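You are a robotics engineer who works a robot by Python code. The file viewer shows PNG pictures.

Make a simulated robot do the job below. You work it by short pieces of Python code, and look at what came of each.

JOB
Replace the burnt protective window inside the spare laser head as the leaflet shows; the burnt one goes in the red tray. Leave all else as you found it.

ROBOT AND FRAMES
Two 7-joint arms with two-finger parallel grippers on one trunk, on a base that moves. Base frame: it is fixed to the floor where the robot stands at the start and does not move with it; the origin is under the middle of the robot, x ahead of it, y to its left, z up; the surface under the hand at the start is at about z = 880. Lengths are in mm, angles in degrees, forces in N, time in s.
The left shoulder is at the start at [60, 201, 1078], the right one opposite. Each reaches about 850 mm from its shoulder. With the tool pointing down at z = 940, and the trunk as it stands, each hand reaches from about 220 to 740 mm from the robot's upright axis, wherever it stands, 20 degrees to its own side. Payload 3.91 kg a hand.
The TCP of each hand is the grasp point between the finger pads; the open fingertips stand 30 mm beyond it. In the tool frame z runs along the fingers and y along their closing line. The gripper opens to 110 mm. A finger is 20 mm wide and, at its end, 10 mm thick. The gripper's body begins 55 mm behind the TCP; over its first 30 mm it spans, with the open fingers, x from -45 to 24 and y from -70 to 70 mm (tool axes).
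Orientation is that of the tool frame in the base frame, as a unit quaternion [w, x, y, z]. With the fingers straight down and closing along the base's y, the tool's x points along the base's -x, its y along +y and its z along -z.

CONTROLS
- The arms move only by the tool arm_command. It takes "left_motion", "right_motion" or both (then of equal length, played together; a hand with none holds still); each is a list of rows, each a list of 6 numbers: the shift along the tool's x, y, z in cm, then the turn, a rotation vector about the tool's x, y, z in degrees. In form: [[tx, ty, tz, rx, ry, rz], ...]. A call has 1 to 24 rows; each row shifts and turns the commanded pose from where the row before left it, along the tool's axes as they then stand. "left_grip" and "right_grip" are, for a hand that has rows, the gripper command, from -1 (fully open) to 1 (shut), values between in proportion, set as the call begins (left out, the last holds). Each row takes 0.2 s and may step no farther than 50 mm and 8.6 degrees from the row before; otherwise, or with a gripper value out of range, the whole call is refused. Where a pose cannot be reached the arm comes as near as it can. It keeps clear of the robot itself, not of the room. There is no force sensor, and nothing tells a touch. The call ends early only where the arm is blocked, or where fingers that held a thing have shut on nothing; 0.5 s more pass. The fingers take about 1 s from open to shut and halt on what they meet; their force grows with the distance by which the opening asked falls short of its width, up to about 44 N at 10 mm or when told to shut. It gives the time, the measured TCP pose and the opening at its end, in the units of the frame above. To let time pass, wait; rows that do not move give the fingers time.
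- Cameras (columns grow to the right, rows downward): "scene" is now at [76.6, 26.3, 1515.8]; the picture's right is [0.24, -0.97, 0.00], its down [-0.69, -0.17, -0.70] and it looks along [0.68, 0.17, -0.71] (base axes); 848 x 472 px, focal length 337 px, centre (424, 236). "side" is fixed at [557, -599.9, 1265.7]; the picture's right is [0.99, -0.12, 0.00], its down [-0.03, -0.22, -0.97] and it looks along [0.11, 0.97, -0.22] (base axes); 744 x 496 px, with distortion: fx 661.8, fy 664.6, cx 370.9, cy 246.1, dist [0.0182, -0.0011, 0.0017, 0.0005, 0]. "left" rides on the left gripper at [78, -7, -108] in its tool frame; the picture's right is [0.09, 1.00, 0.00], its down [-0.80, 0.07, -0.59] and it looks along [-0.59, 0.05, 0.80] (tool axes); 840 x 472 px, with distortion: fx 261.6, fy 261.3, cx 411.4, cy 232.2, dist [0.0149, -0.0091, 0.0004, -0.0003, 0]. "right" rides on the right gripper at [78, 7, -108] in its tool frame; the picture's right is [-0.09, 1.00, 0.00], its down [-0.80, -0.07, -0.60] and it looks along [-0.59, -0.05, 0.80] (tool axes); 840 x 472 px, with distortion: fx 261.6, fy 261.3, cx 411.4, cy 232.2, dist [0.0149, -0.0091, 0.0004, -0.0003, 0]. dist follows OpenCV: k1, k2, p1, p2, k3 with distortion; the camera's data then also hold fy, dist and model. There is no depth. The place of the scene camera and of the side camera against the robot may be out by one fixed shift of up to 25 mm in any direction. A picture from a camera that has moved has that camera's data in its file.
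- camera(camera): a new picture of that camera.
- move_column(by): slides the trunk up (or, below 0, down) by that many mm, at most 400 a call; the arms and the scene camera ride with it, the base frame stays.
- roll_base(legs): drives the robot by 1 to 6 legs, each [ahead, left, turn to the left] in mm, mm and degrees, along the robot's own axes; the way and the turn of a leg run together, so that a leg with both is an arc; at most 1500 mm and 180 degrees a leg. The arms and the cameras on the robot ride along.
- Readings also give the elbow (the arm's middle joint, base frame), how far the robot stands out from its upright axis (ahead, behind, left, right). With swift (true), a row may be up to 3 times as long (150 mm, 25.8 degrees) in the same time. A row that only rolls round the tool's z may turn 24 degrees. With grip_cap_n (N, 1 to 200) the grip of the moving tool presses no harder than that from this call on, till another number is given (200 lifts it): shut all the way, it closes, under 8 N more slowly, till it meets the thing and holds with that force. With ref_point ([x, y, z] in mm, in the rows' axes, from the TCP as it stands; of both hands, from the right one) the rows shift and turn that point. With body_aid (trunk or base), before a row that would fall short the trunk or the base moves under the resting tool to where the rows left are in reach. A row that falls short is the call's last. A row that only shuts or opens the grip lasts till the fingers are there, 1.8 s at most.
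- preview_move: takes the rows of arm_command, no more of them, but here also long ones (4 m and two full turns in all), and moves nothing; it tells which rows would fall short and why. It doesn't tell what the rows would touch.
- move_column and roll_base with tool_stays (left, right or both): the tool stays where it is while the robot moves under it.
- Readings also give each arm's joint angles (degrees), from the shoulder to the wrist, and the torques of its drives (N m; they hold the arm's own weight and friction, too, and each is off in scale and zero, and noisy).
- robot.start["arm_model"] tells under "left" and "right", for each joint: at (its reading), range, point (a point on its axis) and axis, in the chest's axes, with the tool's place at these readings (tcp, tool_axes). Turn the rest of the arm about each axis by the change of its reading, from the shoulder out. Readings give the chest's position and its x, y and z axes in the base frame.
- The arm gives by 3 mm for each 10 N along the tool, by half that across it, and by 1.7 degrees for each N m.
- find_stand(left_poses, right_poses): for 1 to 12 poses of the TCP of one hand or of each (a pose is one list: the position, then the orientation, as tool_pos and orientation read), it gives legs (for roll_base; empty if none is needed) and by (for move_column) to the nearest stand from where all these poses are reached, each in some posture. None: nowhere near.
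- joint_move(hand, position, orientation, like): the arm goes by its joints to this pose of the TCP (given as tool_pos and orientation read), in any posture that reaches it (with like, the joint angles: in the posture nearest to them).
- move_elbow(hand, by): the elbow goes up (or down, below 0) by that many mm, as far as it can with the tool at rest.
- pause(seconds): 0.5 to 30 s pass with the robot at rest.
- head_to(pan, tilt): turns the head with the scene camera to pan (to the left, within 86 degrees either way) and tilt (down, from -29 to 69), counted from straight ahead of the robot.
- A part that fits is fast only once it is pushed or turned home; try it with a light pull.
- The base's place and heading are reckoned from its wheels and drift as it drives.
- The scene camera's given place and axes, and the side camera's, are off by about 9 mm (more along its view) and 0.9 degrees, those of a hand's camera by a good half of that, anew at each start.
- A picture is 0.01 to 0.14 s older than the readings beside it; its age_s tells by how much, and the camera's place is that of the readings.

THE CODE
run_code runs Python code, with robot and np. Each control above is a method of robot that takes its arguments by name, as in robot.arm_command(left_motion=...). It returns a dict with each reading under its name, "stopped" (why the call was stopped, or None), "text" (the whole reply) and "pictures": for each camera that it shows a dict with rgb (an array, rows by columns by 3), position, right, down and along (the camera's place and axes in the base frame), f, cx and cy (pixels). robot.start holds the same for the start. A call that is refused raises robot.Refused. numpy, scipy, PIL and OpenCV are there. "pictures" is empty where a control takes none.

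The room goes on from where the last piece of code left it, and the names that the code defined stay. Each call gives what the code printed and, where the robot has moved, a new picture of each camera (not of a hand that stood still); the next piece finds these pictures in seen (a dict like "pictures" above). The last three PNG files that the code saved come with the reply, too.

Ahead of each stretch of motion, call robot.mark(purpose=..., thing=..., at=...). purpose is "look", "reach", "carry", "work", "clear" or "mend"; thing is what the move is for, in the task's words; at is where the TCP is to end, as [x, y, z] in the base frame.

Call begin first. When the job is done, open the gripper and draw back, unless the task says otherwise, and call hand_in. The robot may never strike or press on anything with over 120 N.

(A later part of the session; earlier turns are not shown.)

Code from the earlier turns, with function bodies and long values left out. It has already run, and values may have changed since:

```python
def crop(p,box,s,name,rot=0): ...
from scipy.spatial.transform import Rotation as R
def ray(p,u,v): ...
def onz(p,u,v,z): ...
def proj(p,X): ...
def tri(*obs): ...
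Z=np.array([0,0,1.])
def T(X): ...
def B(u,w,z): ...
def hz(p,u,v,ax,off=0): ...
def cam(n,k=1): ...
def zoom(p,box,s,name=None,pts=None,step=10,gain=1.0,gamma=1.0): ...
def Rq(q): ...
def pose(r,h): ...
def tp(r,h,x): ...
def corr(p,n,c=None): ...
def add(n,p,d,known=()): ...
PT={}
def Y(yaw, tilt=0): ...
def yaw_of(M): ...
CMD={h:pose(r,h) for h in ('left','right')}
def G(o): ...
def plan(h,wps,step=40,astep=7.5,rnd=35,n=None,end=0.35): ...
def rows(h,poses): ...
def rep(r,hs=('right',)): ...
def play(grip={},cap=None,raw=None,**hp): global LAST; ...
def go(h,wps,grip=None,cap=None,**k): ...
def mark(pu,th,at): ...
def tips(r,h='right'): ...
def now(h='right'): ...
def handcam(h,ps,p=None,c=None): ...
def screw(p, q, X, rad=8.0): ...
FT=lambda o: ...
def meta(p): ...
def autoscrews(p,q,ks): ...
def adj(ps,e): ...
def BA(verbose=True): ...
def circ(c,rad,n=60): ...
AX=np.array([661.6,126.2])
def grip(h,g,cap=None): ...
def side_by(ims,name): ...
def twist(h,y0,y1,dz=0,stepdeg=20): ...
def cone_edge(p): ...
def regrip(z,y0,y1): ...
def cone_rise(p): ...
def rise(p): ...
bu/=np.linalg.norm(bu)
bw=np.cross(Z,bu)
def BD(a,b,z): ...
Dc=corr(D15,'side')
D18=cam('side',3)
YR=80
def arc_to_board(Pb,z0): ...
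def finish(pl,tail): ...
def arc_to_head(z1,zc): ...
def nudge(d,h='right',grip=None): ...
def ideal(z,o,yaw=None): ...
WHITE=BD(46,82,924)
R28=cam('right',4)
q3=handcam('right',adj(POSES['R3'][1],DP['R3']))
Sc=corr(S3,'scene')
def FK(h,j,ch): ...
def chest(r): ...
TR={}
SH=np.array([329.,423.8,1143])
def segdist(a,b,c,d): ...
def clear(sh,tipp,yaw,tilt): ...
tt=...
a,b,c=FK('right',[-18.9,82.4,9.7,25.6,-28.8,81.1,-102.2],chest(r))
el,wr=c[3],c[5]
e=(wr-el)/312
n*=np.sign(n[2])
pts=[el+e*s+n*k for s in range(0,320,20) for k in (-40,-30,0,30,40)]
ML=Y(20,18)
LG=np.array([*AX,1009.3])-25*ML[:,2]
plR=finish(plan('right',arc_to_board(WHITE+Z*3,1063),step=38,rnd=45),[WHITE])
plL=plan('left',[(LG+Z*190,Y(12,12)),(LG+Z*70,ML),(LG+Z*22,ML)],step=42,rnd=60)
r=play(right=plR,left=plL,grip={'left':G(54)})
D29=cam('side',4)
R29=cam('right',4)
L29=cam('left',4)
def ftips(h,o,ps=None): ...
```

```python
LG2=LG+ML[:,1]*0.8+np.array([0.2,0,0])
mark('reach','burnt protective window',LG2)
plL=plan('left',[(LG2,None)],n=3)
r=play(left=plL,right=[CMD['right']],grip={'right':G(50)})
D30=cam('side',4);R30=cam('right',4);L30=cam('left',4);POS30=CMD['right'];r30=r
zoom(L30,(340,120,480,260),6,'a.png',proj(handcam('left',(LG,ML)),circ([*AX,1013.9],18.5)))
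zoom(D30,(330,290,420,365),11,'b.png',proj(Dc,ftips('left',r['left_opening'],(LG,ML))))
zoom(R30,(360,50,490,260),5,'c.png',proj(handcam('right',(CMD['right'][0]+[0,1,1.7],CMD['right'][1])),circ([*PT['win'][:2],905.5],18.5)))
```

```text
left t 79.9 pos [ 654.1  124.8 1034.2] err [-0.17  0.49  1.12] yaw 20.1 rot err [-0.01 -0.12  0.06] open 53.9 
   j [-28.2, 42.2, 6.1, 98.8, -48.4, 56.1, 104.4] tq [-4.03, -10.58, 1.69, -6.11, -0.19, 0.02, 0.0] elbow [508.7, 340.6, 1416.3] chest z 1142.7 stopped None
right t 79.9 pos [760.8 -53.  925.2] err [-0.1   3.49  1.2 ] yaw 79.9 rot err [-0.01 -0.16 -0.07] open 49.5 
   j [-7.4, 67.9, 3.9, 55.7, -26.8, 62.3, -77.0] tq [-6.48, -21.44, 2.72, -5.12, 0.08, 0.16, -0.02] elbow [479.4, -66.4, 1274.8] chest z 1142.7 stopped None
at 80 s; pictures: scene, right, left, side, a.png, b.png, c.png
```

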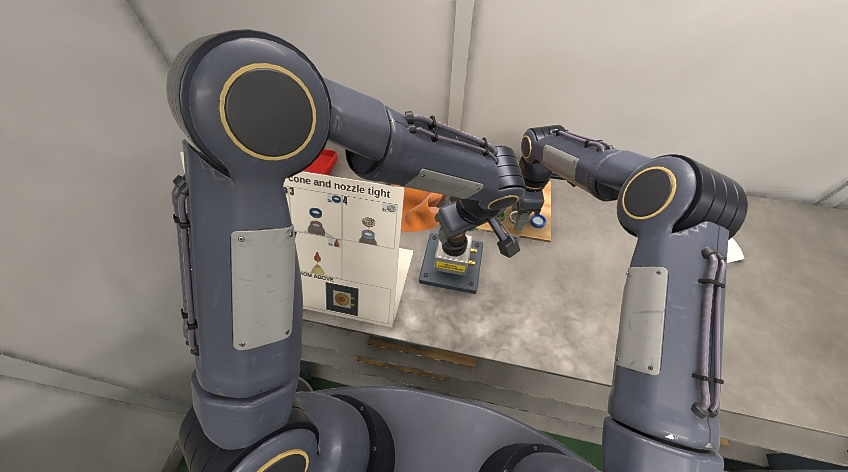

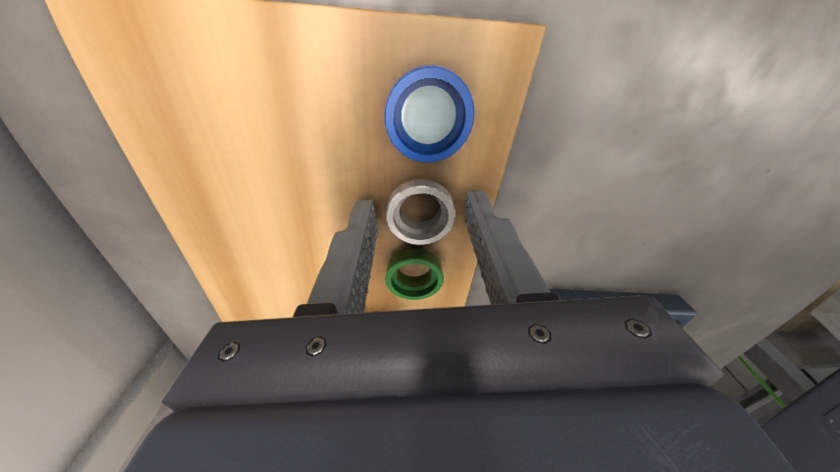

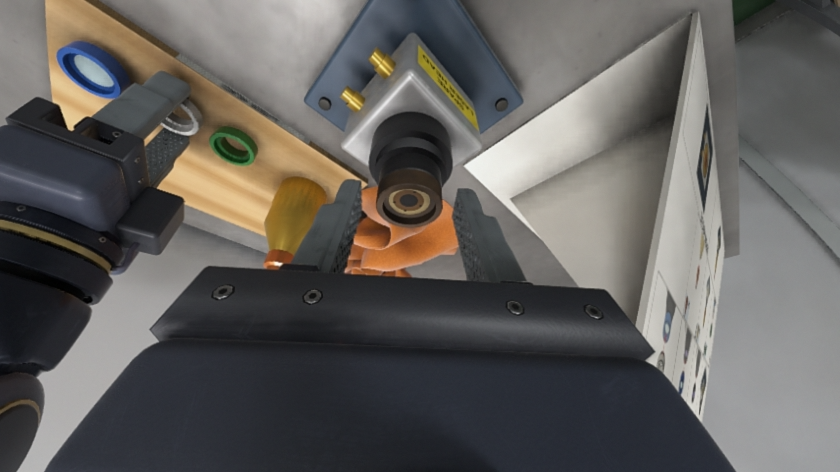

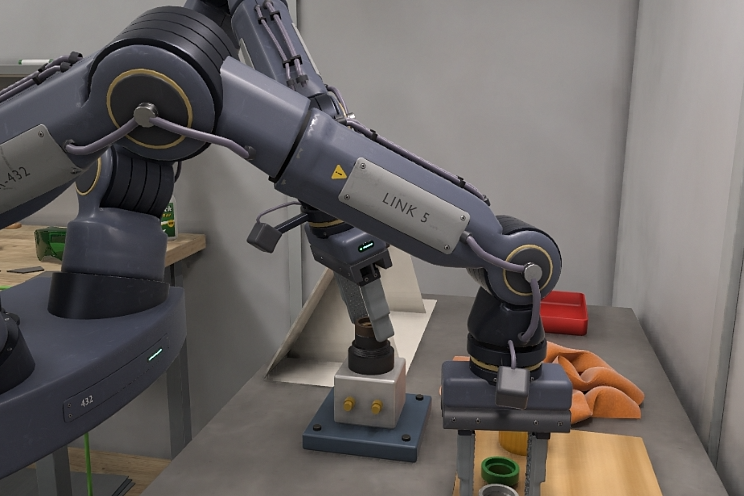

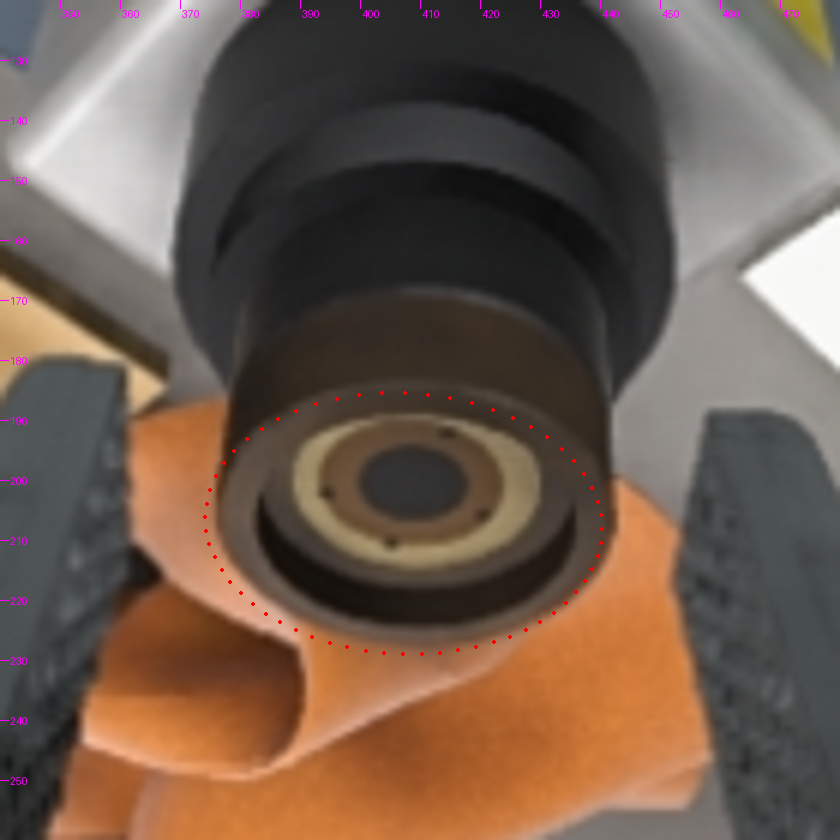

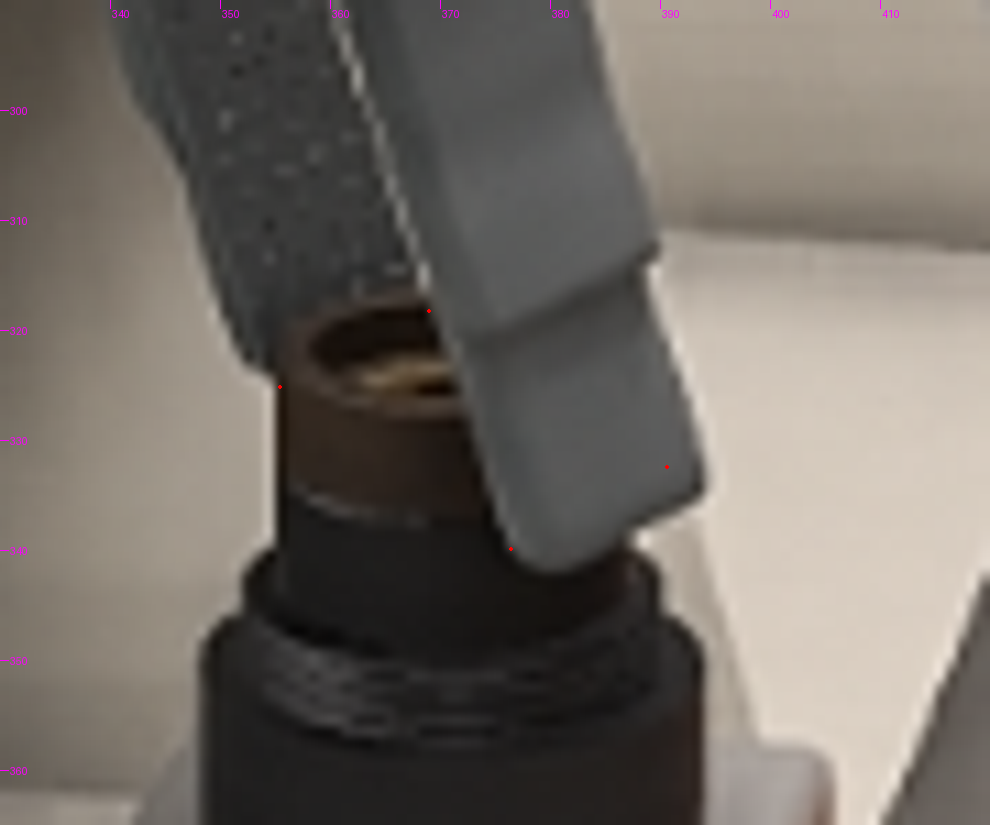

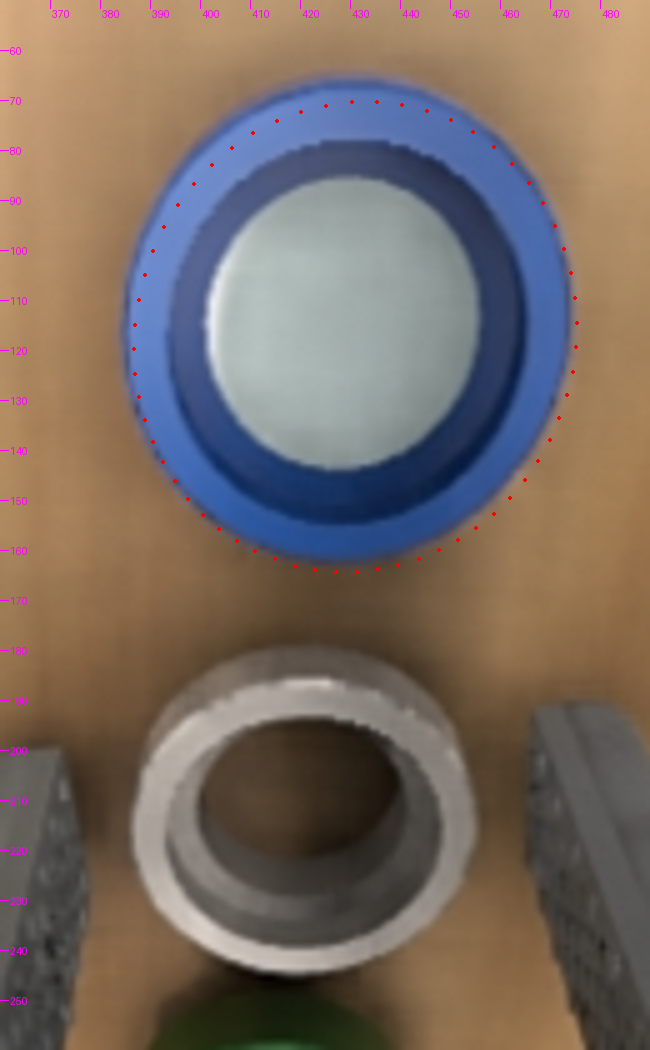

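```python
r=play(grip={'left':1.0},cap=18,left=[(LG2+ML[:,1]*0.7,ML)])
if r['left_opening']>38.5: r=grip('left',1.0,cap=18)
L31=cam('left',3)
TT=TR['NR']+bu*37+bw*40; TT[2]=894; LT=TT-30*ML[:,2]
mark('carry','burnt protective window',LT)
r=go('left',[(CMD['left'][0]+Z*24,None)],n=3,end=1)
D32=cam('side',4);L32=cam('left',4)
side_by([zoom(p,(350,110,470,250),5) for p in (L31,L32)],'a.png')
zoom(D32,(330,280,420,365),10,'b.png')
```

```text
left t 81.4 pos [ 653.1  124.7 1033.3] err [-0.93 -0.27  0.22] yaw 20.2 rot err [0.4  0.07 0.25] open 36.8 
   j [-28.2, 42.3, 6.2, 98.7, -48.1, 56.3, 104.2] tq [-3.39, -10.52, 1.96, -6.94, -0.12, 0.19, -0.04] elbow [508.7, 340.6, 1416.3] chest z 1142.7 stopped None
left t 82.4 pos [ 653.   123.5 1055.8] err [-1.03 -1.47 -1.28] yaw 20.1 rot err [0.29 0.18 0.1 ] open 36.8 
   j [-28.7, 40.3, 7.1, 97.2, -46.2, 59.5, 102.0] tq [-3.78, -10.81, 1.66, -7.28, -0.13, 0.22, -0.05] elbow [504.3, 349.4, 1422.0] chest z 1142.7 stopped None
at 82 s; pictures: scene, left, side, a.png, b.png
```

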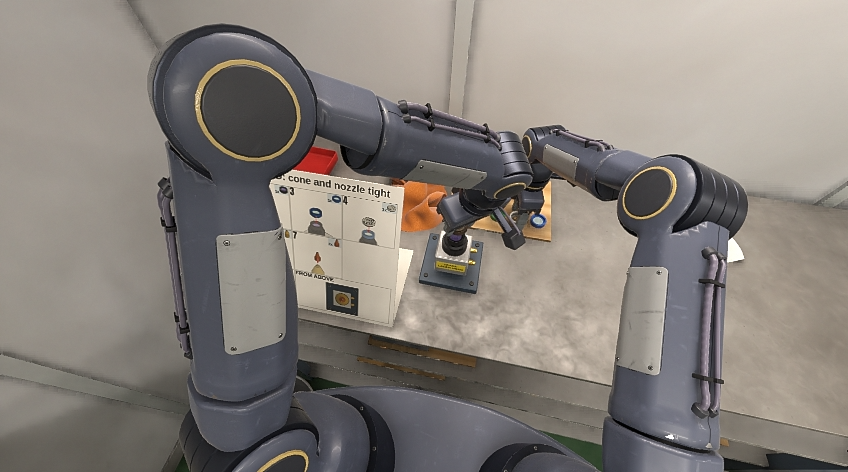

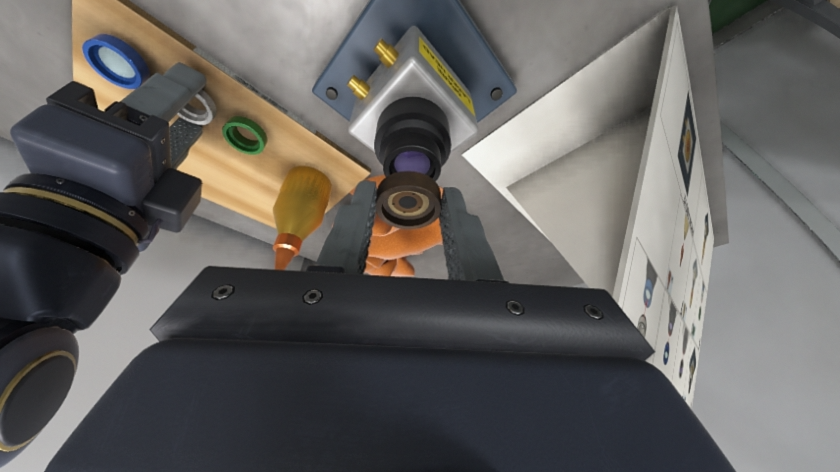

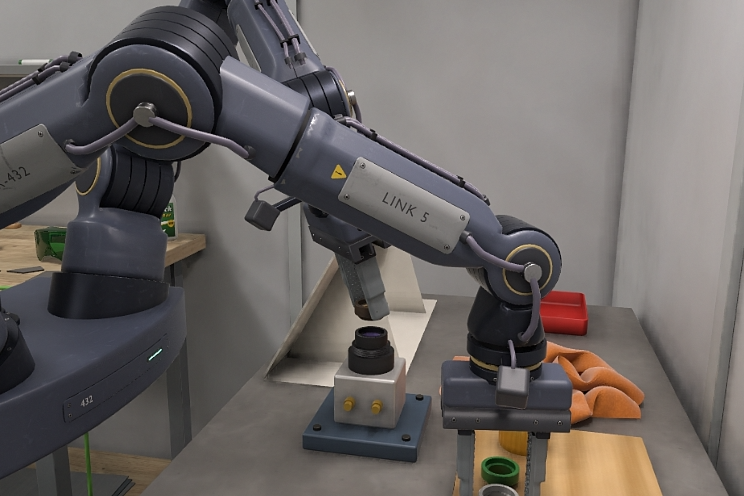

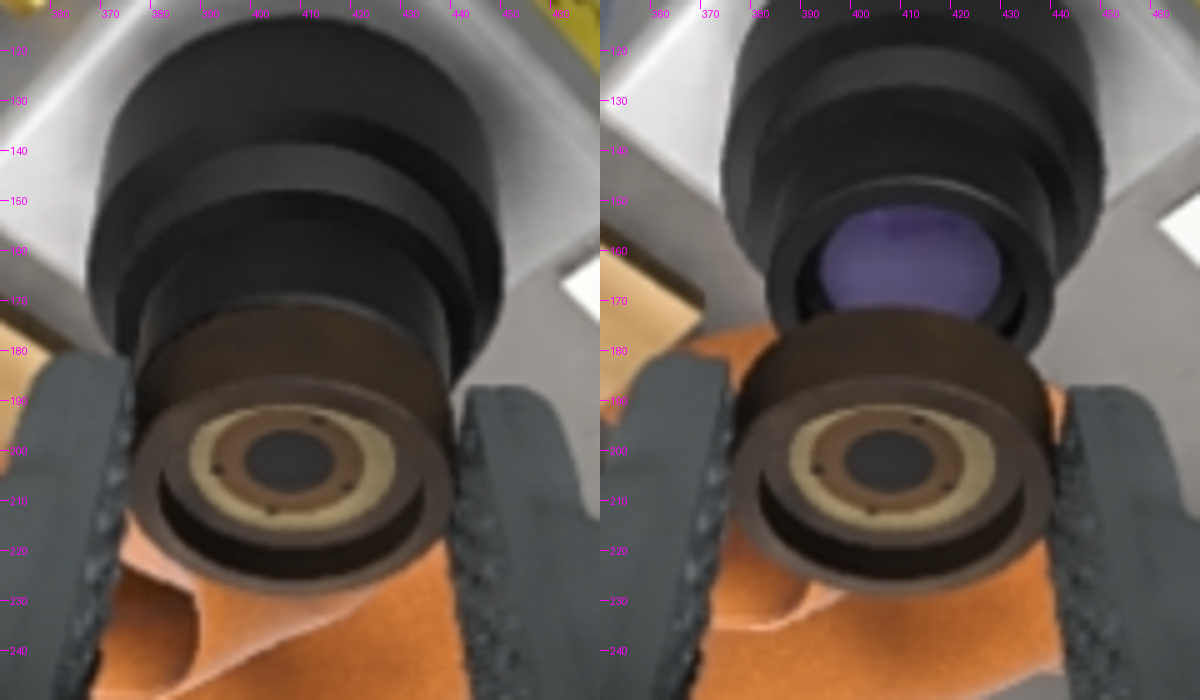

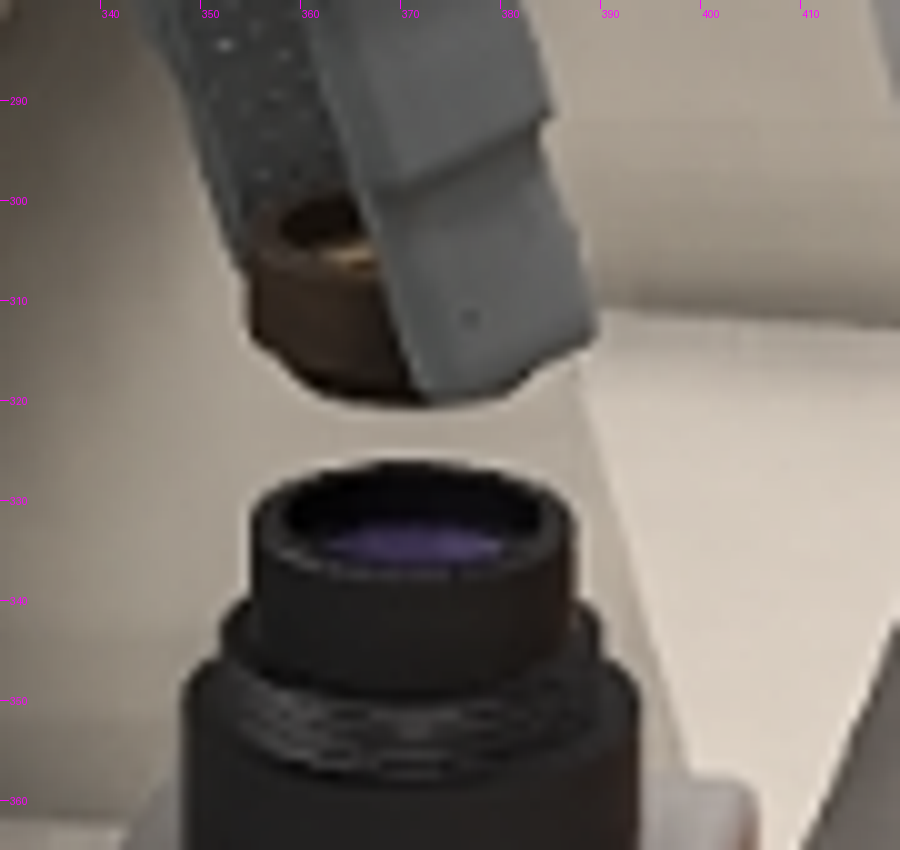

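```python
def UW(u,w,z): return u*bu+w*bw+z*Z
def toUW(X): X=np.array(X);return np.stack([X@bu,X@bw,X[...,2]],-1)
LEAF=np.array([UW(557-165*s,w,1145-262*s) for s in np.linspace(0,1,40) for w in np.linspace(430.7,852,60)]+[UW(535+60*s,w,1110-228*s) for s in np.linspace(0,1,30) for w in (490,790)])
from scipy.spatial import cKDTree
LK=cKDTree(LEAF)
def handsph(h='left'):
    s=[((x,y,z),6) for x in (-20,20) for y in np.linspace(-56,56,9) for z in (-60,-80,-100)]
    s+=[((-40,y,z),6) for y in (-12,12) for z in (-62,-95)]+[((85,-7 if h=='left' else 7,-117),30),((0,0,-130),38),((0,0,-165),40),((0,0,-205),48),((0,0,28),21)]
    s+=[((0,y,z),12) for y in (-26,26) for z in (-45,-20,0,22)]
    return np.array([a for a,b in s],float),np.array([b for a,b in s],float)
HS,HR=handsph()
def elbow_up(sh,wr,sw=0):
    d=np.linalg.norm(wr-sh);x=(338**2-312**2+d*d)/(2*d);hh=np.sqrt(max(338**2-x*x,0));e=(wr-sh)/d;n=Z-e*e[2];n/=np.linalg.norm(n)
    return sh+e*x+hh*R.from_rotvec(e*np.radians(sw)).apply(n),d
a,b,c=FK('right',r['right_joint angles'],chest(r)); RF=np.vstack([c[3]+(c[5]-c[3])*np.linspace(0,1,20)[:,None],c[5]+(a-c[5])*np.linspace(0,.7,10)[:,None]])
def check(pl):
    for p,M in pl:
        X=p+HS@M.T; wr=p-205*M[:,2]; fa=[]
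        for sw in (-25,0,25):
            el,d=elbow_up(SH,wr,sw); fa.append(round(LK.query(el+(wr-el)*np.linspace(0,1,40)[:,None])[0].min()-37))
        print(toUW(p).round(),'hand-leaf',round((LK.query(X)[0]-HR).min()),'forearm',fa,'reach',round(d),'right arm',round((cKDTree(RF).query(X)[0]-HR-42).min()))
print(toUW(LT))
plL=plan('left',[(UW(600,340,1135),None),(UW(715,450,1160),None),(LT+Z*160,None),(LT+Z*90,None)],step=40,rnd=60)
check(plL); check([(LT+Z*k,ML) for k in (60,30,15,0)])
print(robot.preview_move(left_motion=rows('left',plL+[(LT,ML)]))['text'])
```

```text
[772.65 753.78 922.53]
[ 581.  336. 1075.] hand-leaf 45 forearm [147, 148, 148] reach 439 right arm 70
[ 593.  340. 1110.] hand-leaf 49 forearm [169, 171, 171] reach 459 right arm 66
[ 612.  352. 1133.] hand-leaf 59 forearm [180, 182, 182] reach 477 right arm 73
[ 637.  375. 1143.] hand-leaf 57 forearm [179, 181, 181] reach 494 right arm 87
[ 664.  401. 1149.] hand-leaf 64 forearm [178, 181, 181] reach 511 right arm 105
[ 690.  428. 1154.] hand-leaf 85 forearm [181, 184, 183] reach 529 right arm 125
[ 709.  458. 1154.] hand-leaf 96 forearm [183, 185, 182] reach 540 right arm 149
[ 722.  492. 1149.] hand-leaf 91 forearm [180, 183, 179] reach 546 right arm 176
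[ 730.  528. 1140.] hand-leaf 88 forearm [174, 177, 173] reach 547 right arm 205
[ 737.  564. 1131.] hand-leaf 88 forearm [167, 171, 167] reach 550 right arm 235
[ 744.  600. 1122.] hand-leaf 88 forearm [159, 164, 160] reach 556 right arm 266
[ 750.  637. 1112.] hand-leaf 90 forearm [151, 156, 153] reach 564 right arm 297
[ 757.  673. 1103.] hand-leaf 92 forearm [142, 148, 144] reach 574 right arm 330
[ 764.  710. 1094.] hand-leaf 96 forearm [132, 138, 134] reach 587 right arm 363
[ 770.  741. 1081.] hand-leaf 99 forearm [118, 124, 120] reach 599 right arm 393
[ 773.  754. 1052.] hand-leaf 100 forearm [97, 104, 101] reach 600 right arm 404
[ 773.  754. 1026.] hand-leaf 104 forearm [79, 87, 84] reach 596 right arm 404
[ 773.  754. 1013.] hand-leaf 108 forearm [70, 78, 76] reach 594 right arm 404
[773. 754. 983.] hand-leaf 121 forearm [50, 59, 57] reach 592 right arm 404
[773. 754. 953.] hand-leaf 119 forearm [30, 40, 39] reach 591 right arm 404
[773. 754. 938.] hand-leaf 119 forearm [20, 31, 30] reach 591 right arm 404
[773. 754. 923.] hand-leaf 121 forearm [11, 21, 21] reach 591 right arm 404
every row is in reach
at 82 s; pictures: scene, side
```

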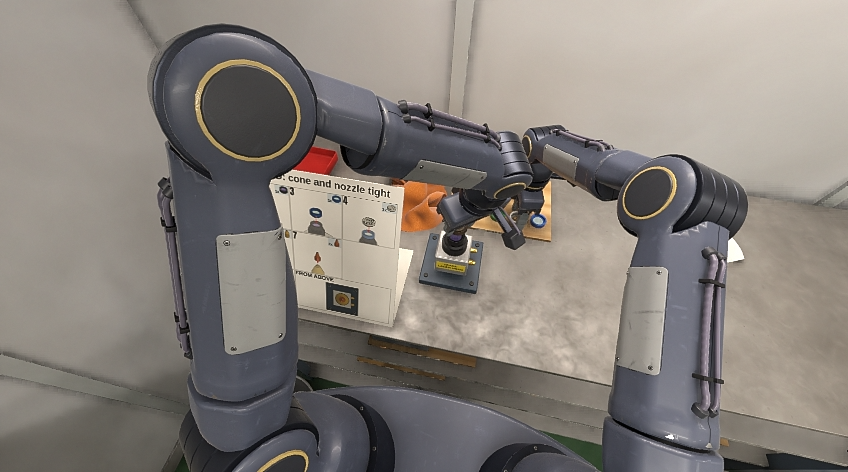

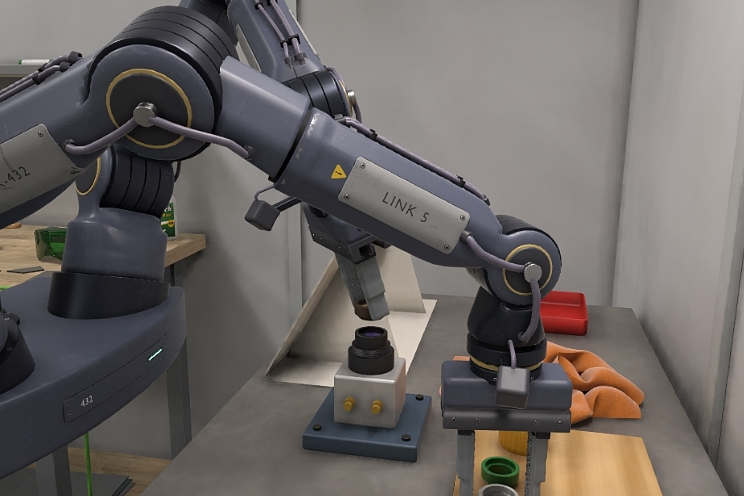

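```python
NEW=CMD['right'][0]+[-15.4,-48.2,0.5]
s=CMD['right'][0]
plR=finish(plan('right',[(s+Z*24,None),(NEW+Z*24,None),(NEW+Z*2,None)],step=16,rnd=12),[NEW])
plL=plan('left',[(UW(600,340,1125),None),(UW(715,450,1145),None),(LT+Z*150,None),(LT+Z*65,None)],step=40,rnd=60)
r=play(left=plL,right=plR)
def forearm(r):
    a,b,c=FK('left',r['left_joint angles'],chest(r)); el,wr=c[3],c[5]
    e0,d=elbow_up(c[1],wr); sw=min(range(-90,91),key=lambda k:np.linalg.norm(elbow_up(c[1],wr,k)[0]-el))
    print('FK tcp',a,'elbow',toUW(el),'wrist',toUW(wr),'swivel',sw,'gap',LK.query(el+(wr-el)*np.linspace(0,1,80)[:,None])[0].min()-37)
forearm(r)
L33=cam('left',4);R33=cam('right',4)
qL=handcam('left',pose(r,'left'))
rim=np.vstack([TR[a]+(TR[b]-TR[a])*np.linspace(0,1,15)[:,None] for a,b in (('NR','FR'),('FR','FL'),('FL','NL'),('NL','NR'))])
zoom(L33,(280,50,620,280),3.5,'a.png',proj(qL,np.vstack([rim,circ([TT[0],TT[1],886],18.5)])),step=20)
ref=(np.zeros(3),Y(YR)); qref=handcam('right',ref)
zoom(R33,(360,150,480,270),7,'b.png',proj(qref,circ([0,0,-32.5+12.3],18.5)))
```

```text
left t 87.0 pos [978.5 455.7 988.5] err [-0.89  1.86  0.97] yaw 20.2 rot err [ 0.09 -0.11  0.19] open 36.8 
   j [20.8, 55.0, 6.0, 50.3, -36.6, 54.8, 35.3] tq [-5.68, -15.73, 1.58, -8.26, -0.08, -0.29, -0.01] elbow [626.1, 484.5, 1290.2] chest z 1142.8 stopped None
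right t 87.0 pos [ 745.4 -103.3  925.2] err [-0.1   1.39  0.7 ] yaw 79.9 rot err [-0.09 -0.07 -0.07] open 49.5 
   j [-2.5, 65.0, 3.8, 57.9, -27.0, 61.2, -81.6] tq [-6.09, -20.6, 2.6, -5.42, 0.08, 0.11, -0.06] elbow [466.9, -92.3, 1280.2] chest z 1142.8 stopped None
FK tcp [976.73 456.3  990.75] elbow [ 429.87  666.49 1290.77] wrist [ 719.64  714.48 1185.42] swivel -24 gap 56.60017422597804
at 87 s; pictures: scene, right, left, side, a.png, b.png
```

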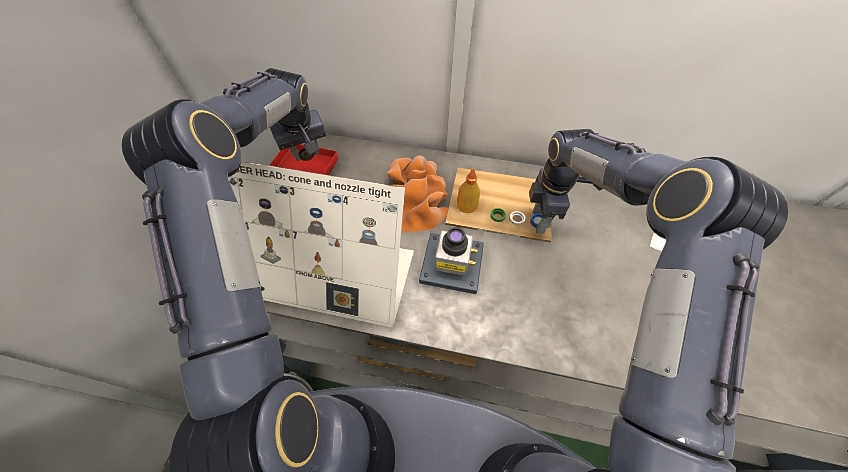

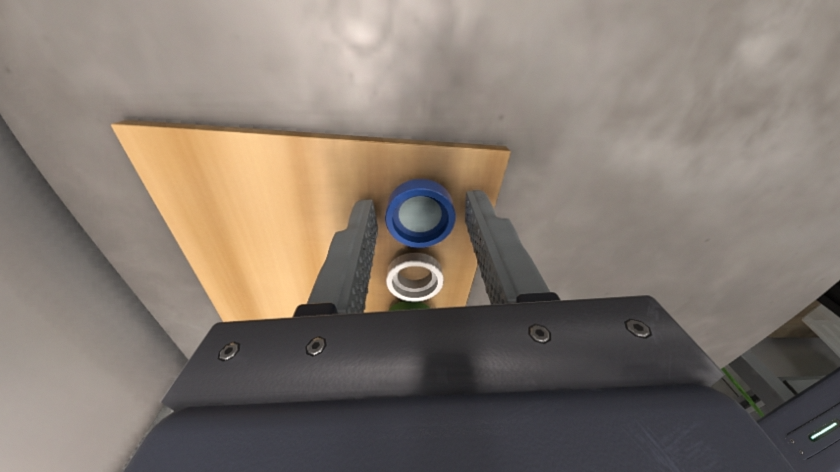

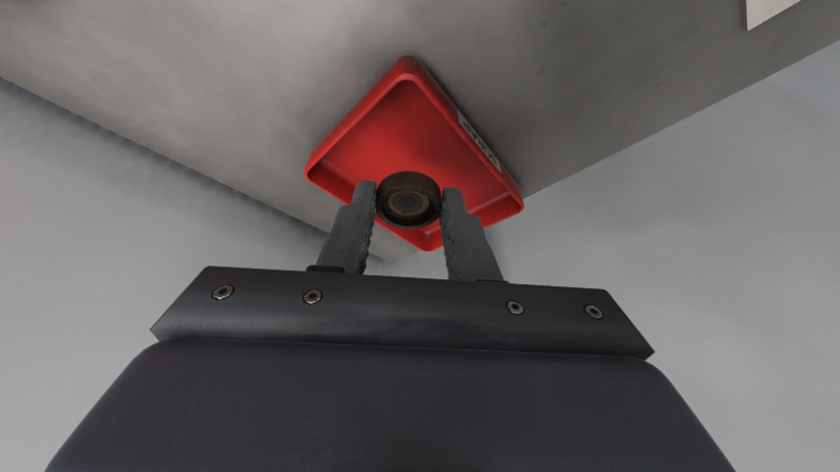

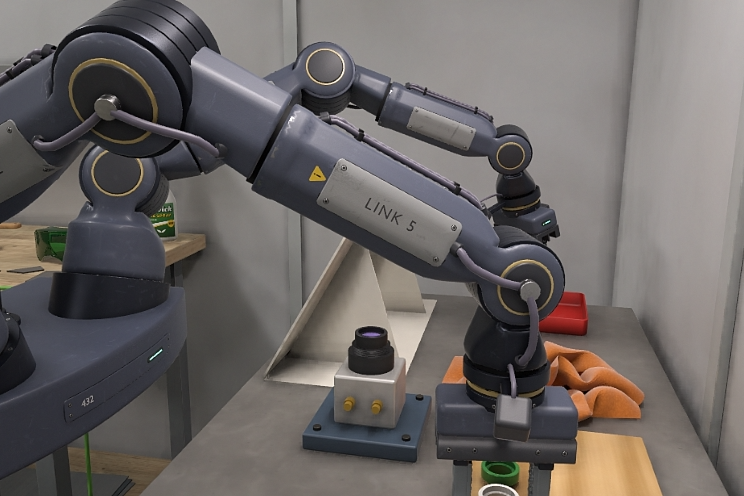

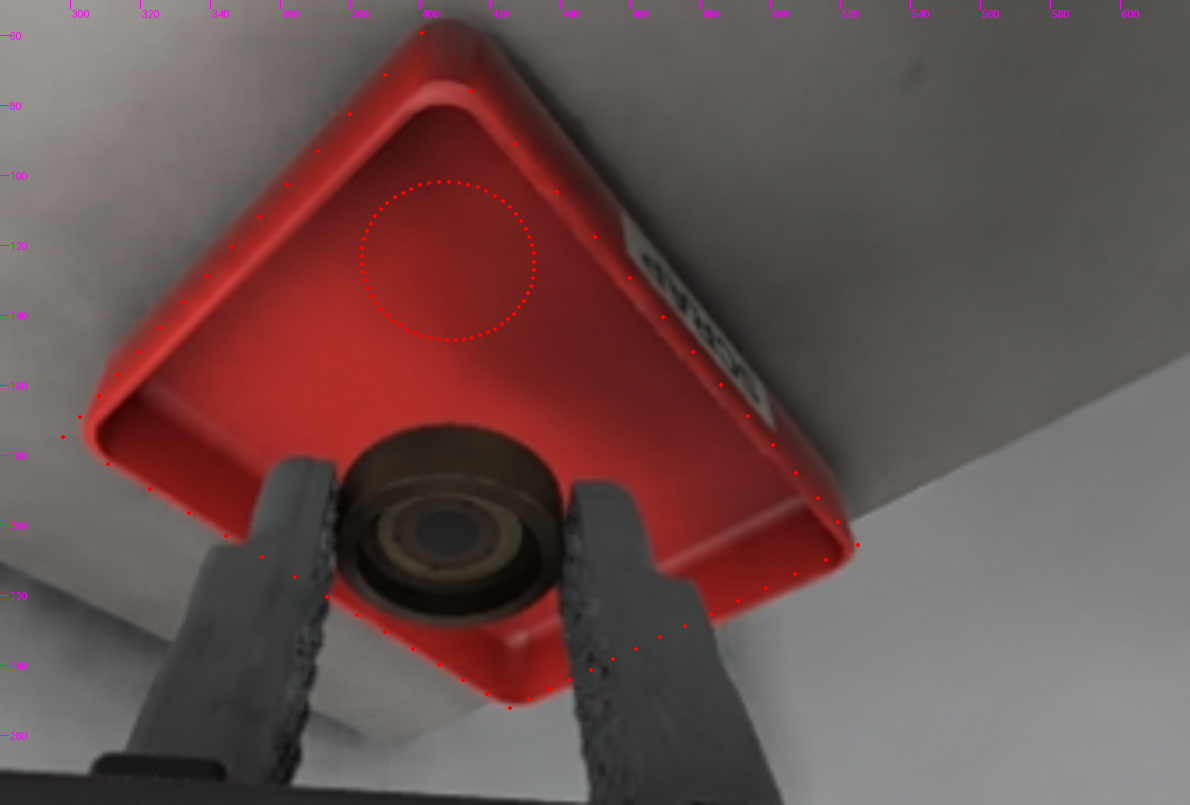

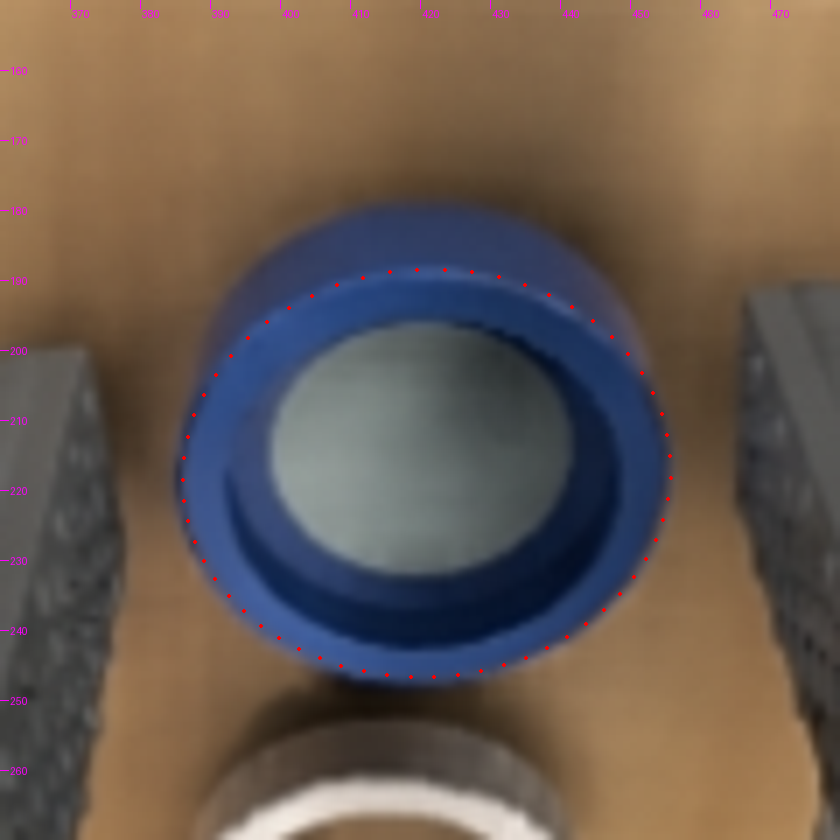

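```python
for n,uv in [('right wall in',(397,83.5)),('right wall in',(311,171)),('near wall in',(415,83.5)),('near wall in',(519,203))]: print(n,toUW(onz(qL,*uv,911)))
X=tri((qL,427,233),(Dc,580.3,305.3),(q3,715.8,217));print('floor',X)
X=tri((qL,427,251.5),(Dc,583,293),(q3,725,223.5));print('rim',X)
print(toUW(TT))
```

```text
right wall in [753.25 726.49 911.  ]
right wall in [848.53 723.07 911.  ]
near wall in [746.03 733.64 911.  ]
near wall in [751.83 866.91 911.  ]
floor (array([1102.2,  532.7,  887.4]), [0.9, 1.5, 1.7])
rim (array([1106.1,  534.1,  910.3]), [1.2, 1.9, 2.1])
[779.82 759.66 894.  ]
at 87 s; pictures: none, as the robot has not moved
```

```python
LT2=LT+bu*4+bw*8; LT2[2]=922.0
mark('carry','burnt protective window',LT2)
r=robot.move_elbow(hand='left',by=12); LAST=r; rep(r,('left',)); forearm(r); print(r['text'].split('\n')[-1])
r=play(left=plan('left',[(LT2+Z*45,None),(LT2+Z*16,None)],step=22,rnd=15),right=[CMD['right']],grip={'right':1.0},cap=18)
forearm(r)
L34=cam('left',4);R34=cam('right',4)
zoom(R34,(360,150,480,270),7,'b.png',proj(qref,circ([0,0,-32.5+12.3],18.5)))
```

```text
left t 87.8 pos [978.4 455.8 988.9] err [-0.99  1.96  1.37] yaw 20.1 rot err [ 0.01 -0.23  0.06] open 36.8 
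   j [17.5, 54.9, -1.9, 50.3, -28.9, 53.2, 32.2] tq [-5.12, -15.54, 1.06, -8.11, -0.17, -0.37, 0.03] elbow [623.5, 471.6, 1297.1] chest z 1142.9 stopped None
FK tcp [976.86 455.88 991.07] elbow [ 434.74  652.16 1296.59] wrist [ 719.76  714.12 1185.7 ] swivel -17 gap 59.9649647288944
head pan, tilt: [12.0, 54.9]
left t 89.0 pos [987.1 460.4 938.9] err [1.28 0.34 0.9 ] yaw 20.1 rot err [ 0.11 -0.1   0.08] open 36.8 
   j [19.4, 60.9, -2.3, 47.2, -28.8, 49.7, 31.9] tq [-5.68, -16.0, 1.1, -8.31, -0.09, -0.39, 0.01] elbow [639.4, 469.2, 1263.6] chest z 1142.9 stopped None
right t 89.0 pos [ 744.4 -101.6  927. ] err [-1.1   3.09  2.5 ] yaw 79.9 rot err [-0.37 -0.46 -0.14] open 37.0 
   j [-2.6, 64.9, 3.7, 58.2, -27.1, 60.9, -81.5] tq [-5.82, -19.74, 2.39, -4.82, 0.04, 0.05, -0.03] elbow [464.1, -95.2, 1280.5] chest z 1142.9 stopped None
FK tcp [985.31 460.62 940.46] elbow [ 449.32  656.09 1263.25] wrist [ 726.27  721.39 1135.13] swivel -17 gap 25.114880275456095
at 89 s; pictures: scene, right, left, side, b.png
```

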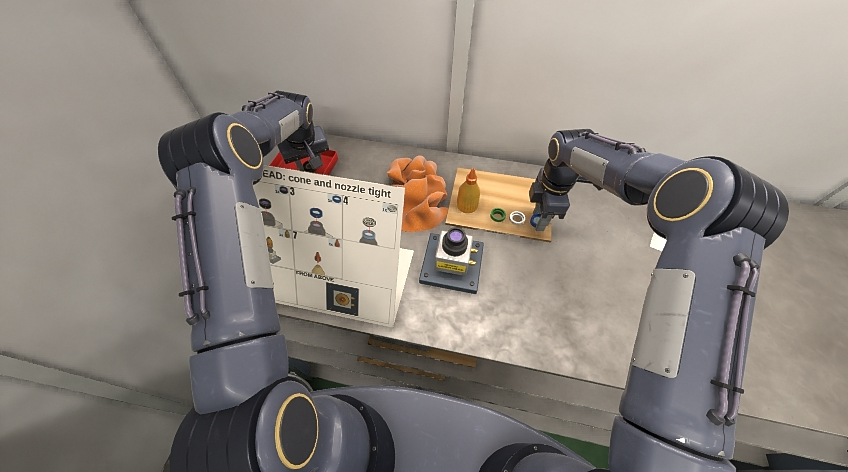

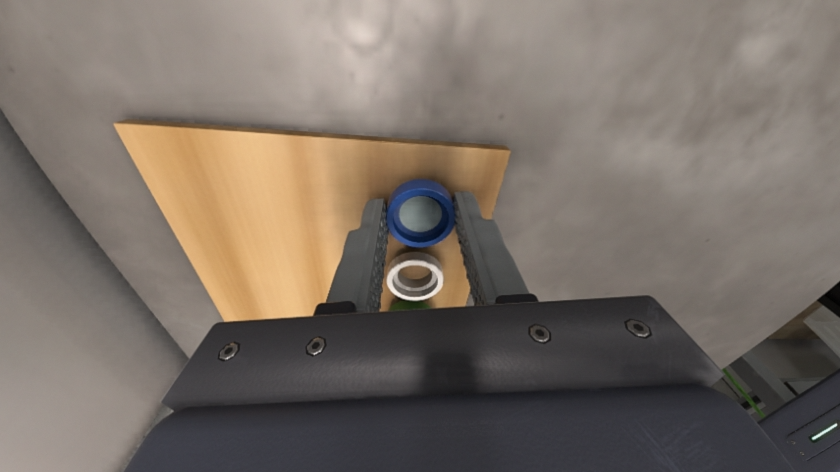

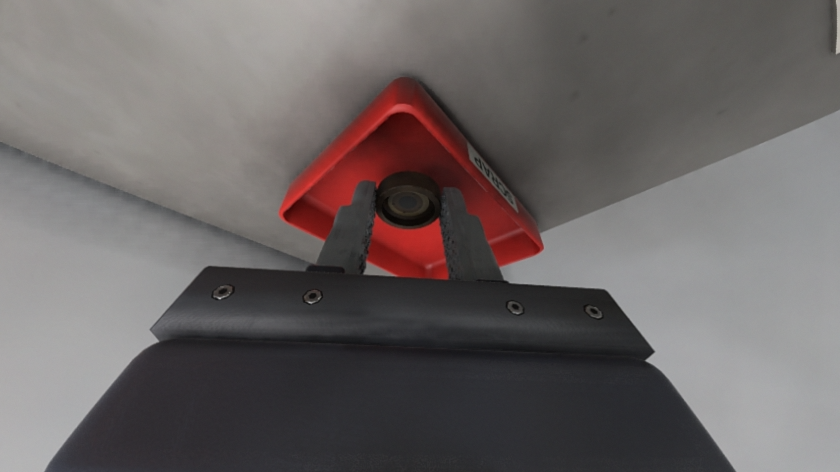

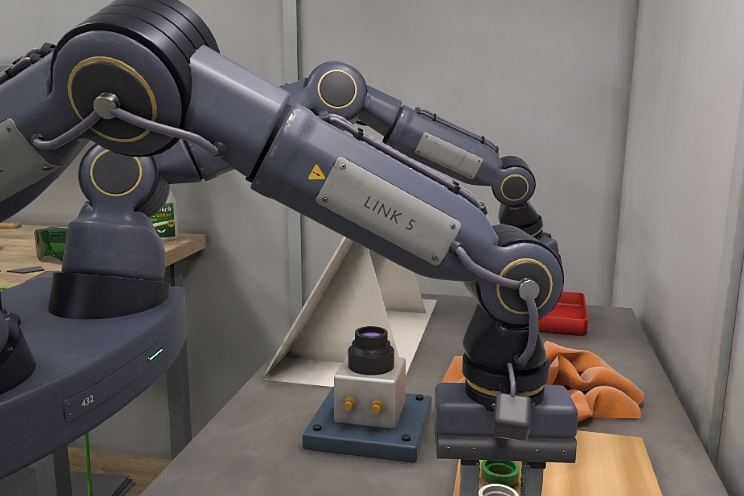

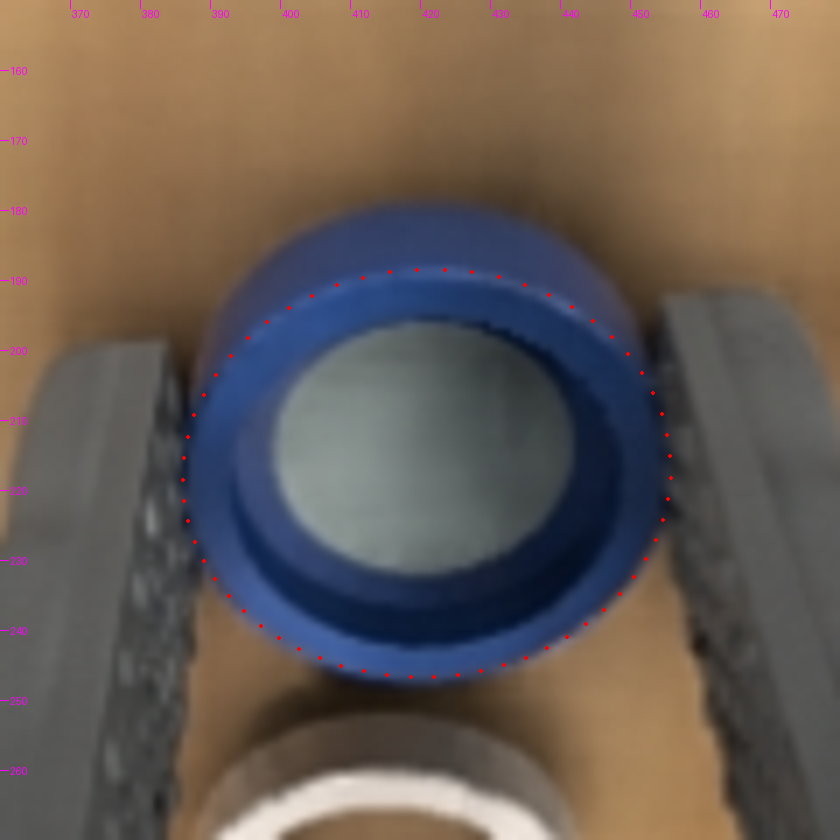

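```python
D34=cam('side',4)
a,b,c=FK('left',r['left_joint angles'],chest(r))
el,wr=c[3],c[5]; e=(wr-el)/312
n=np.cross(e,el-Dc['position']);n/=np.linalg.norm(n); n*=np.sign(n[2])
pts=[el+e*s+n*k for s in range(0,320,20) for k in (-37,0,37)]+[UW(557,w,1145) for w in range(650,730,10)]
zoom(D34,(300,50,570,260),4,'a.png',proj(Dc,pts),step=20)
qL=handcam('left',pose(r,'left'))
for n,uv in [('right wall in',(390,117)),('right wall in',(286,212)),('near wall in',(413,117)),('near wall in',(537,245))]: print(n,toUW(onz(qL,*uv,911)))
```

```text
right wall in [752.97 727.45 911.  ]
right wall in [848.19 722.99 911.  ]
near wall in [746.   734.34 911.  ]
near wall in [752.23 866.52 911.  ]
at 89 s; pictures: a.png
```

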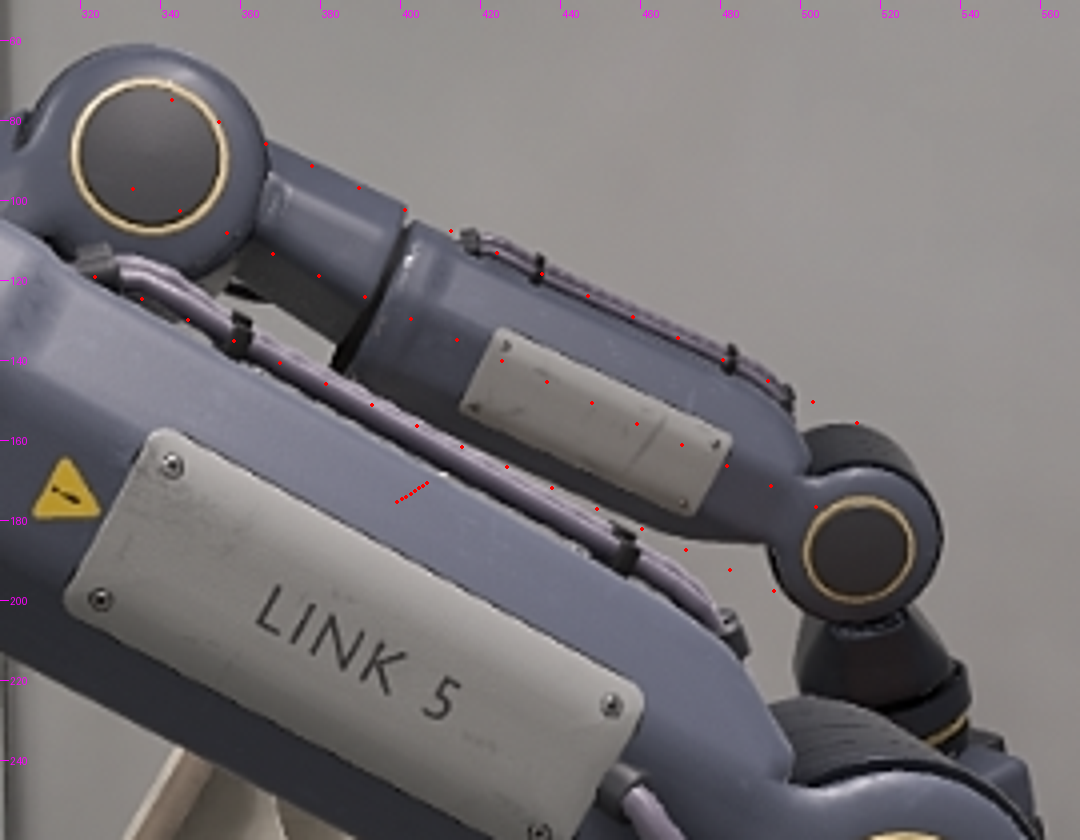

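```python
r=go('left',[(LT2,None)],n=3)
forearm(r)
L35=cam('left',3)
mark('clear','burnt protective window',[625,398,1259])
r=grip('left',G(45))
L36=cam('left',3)
side_by([zoom(p,(340,110,480,260),4) for p in (L35,L36)],'a.png')
```

```text
left t 90.2 pos [986.  461.3 922.9] err [0.18 1.24 0.9 ] yaw 20.1 rot err [ 0.11 -0.1   0.08] open 36.8 
   j [19.9, 62.1, -2.6, 47.7, -28.9, 47.9, 32.2] tq [-5.31, -16.05, 1.32, -8.18, -0.02, -0.38, -0.03] elbow [641.9, 471.9, 1254.6] chest z 1142.8 stopped None
FK tcp [983.55 461.74 924.24] elbow [ 451.63  657.18 1256.11] wrist [ 724.3   721.96 1118.94] swivel -16 gap 14.917439226338864
left t 91.2 pos [985.5 462.4 925. ] err [-0.32  2.34  3.  ] yaw 20.1 rot err [0.09 0.01 0.08] open 46.9 
   j [19.9, 62.0, -2.6, 47.7, -28.9, 48.1, 32.1] tq [-5.37, -16.07, 0.81, -7.98, -0.06, -0.36, 0.02] elbow [641.9, 471.9, 1254.6] chest z 1142.8 stopped None
at 91 s; pictures: scene, left, side, a.png
```

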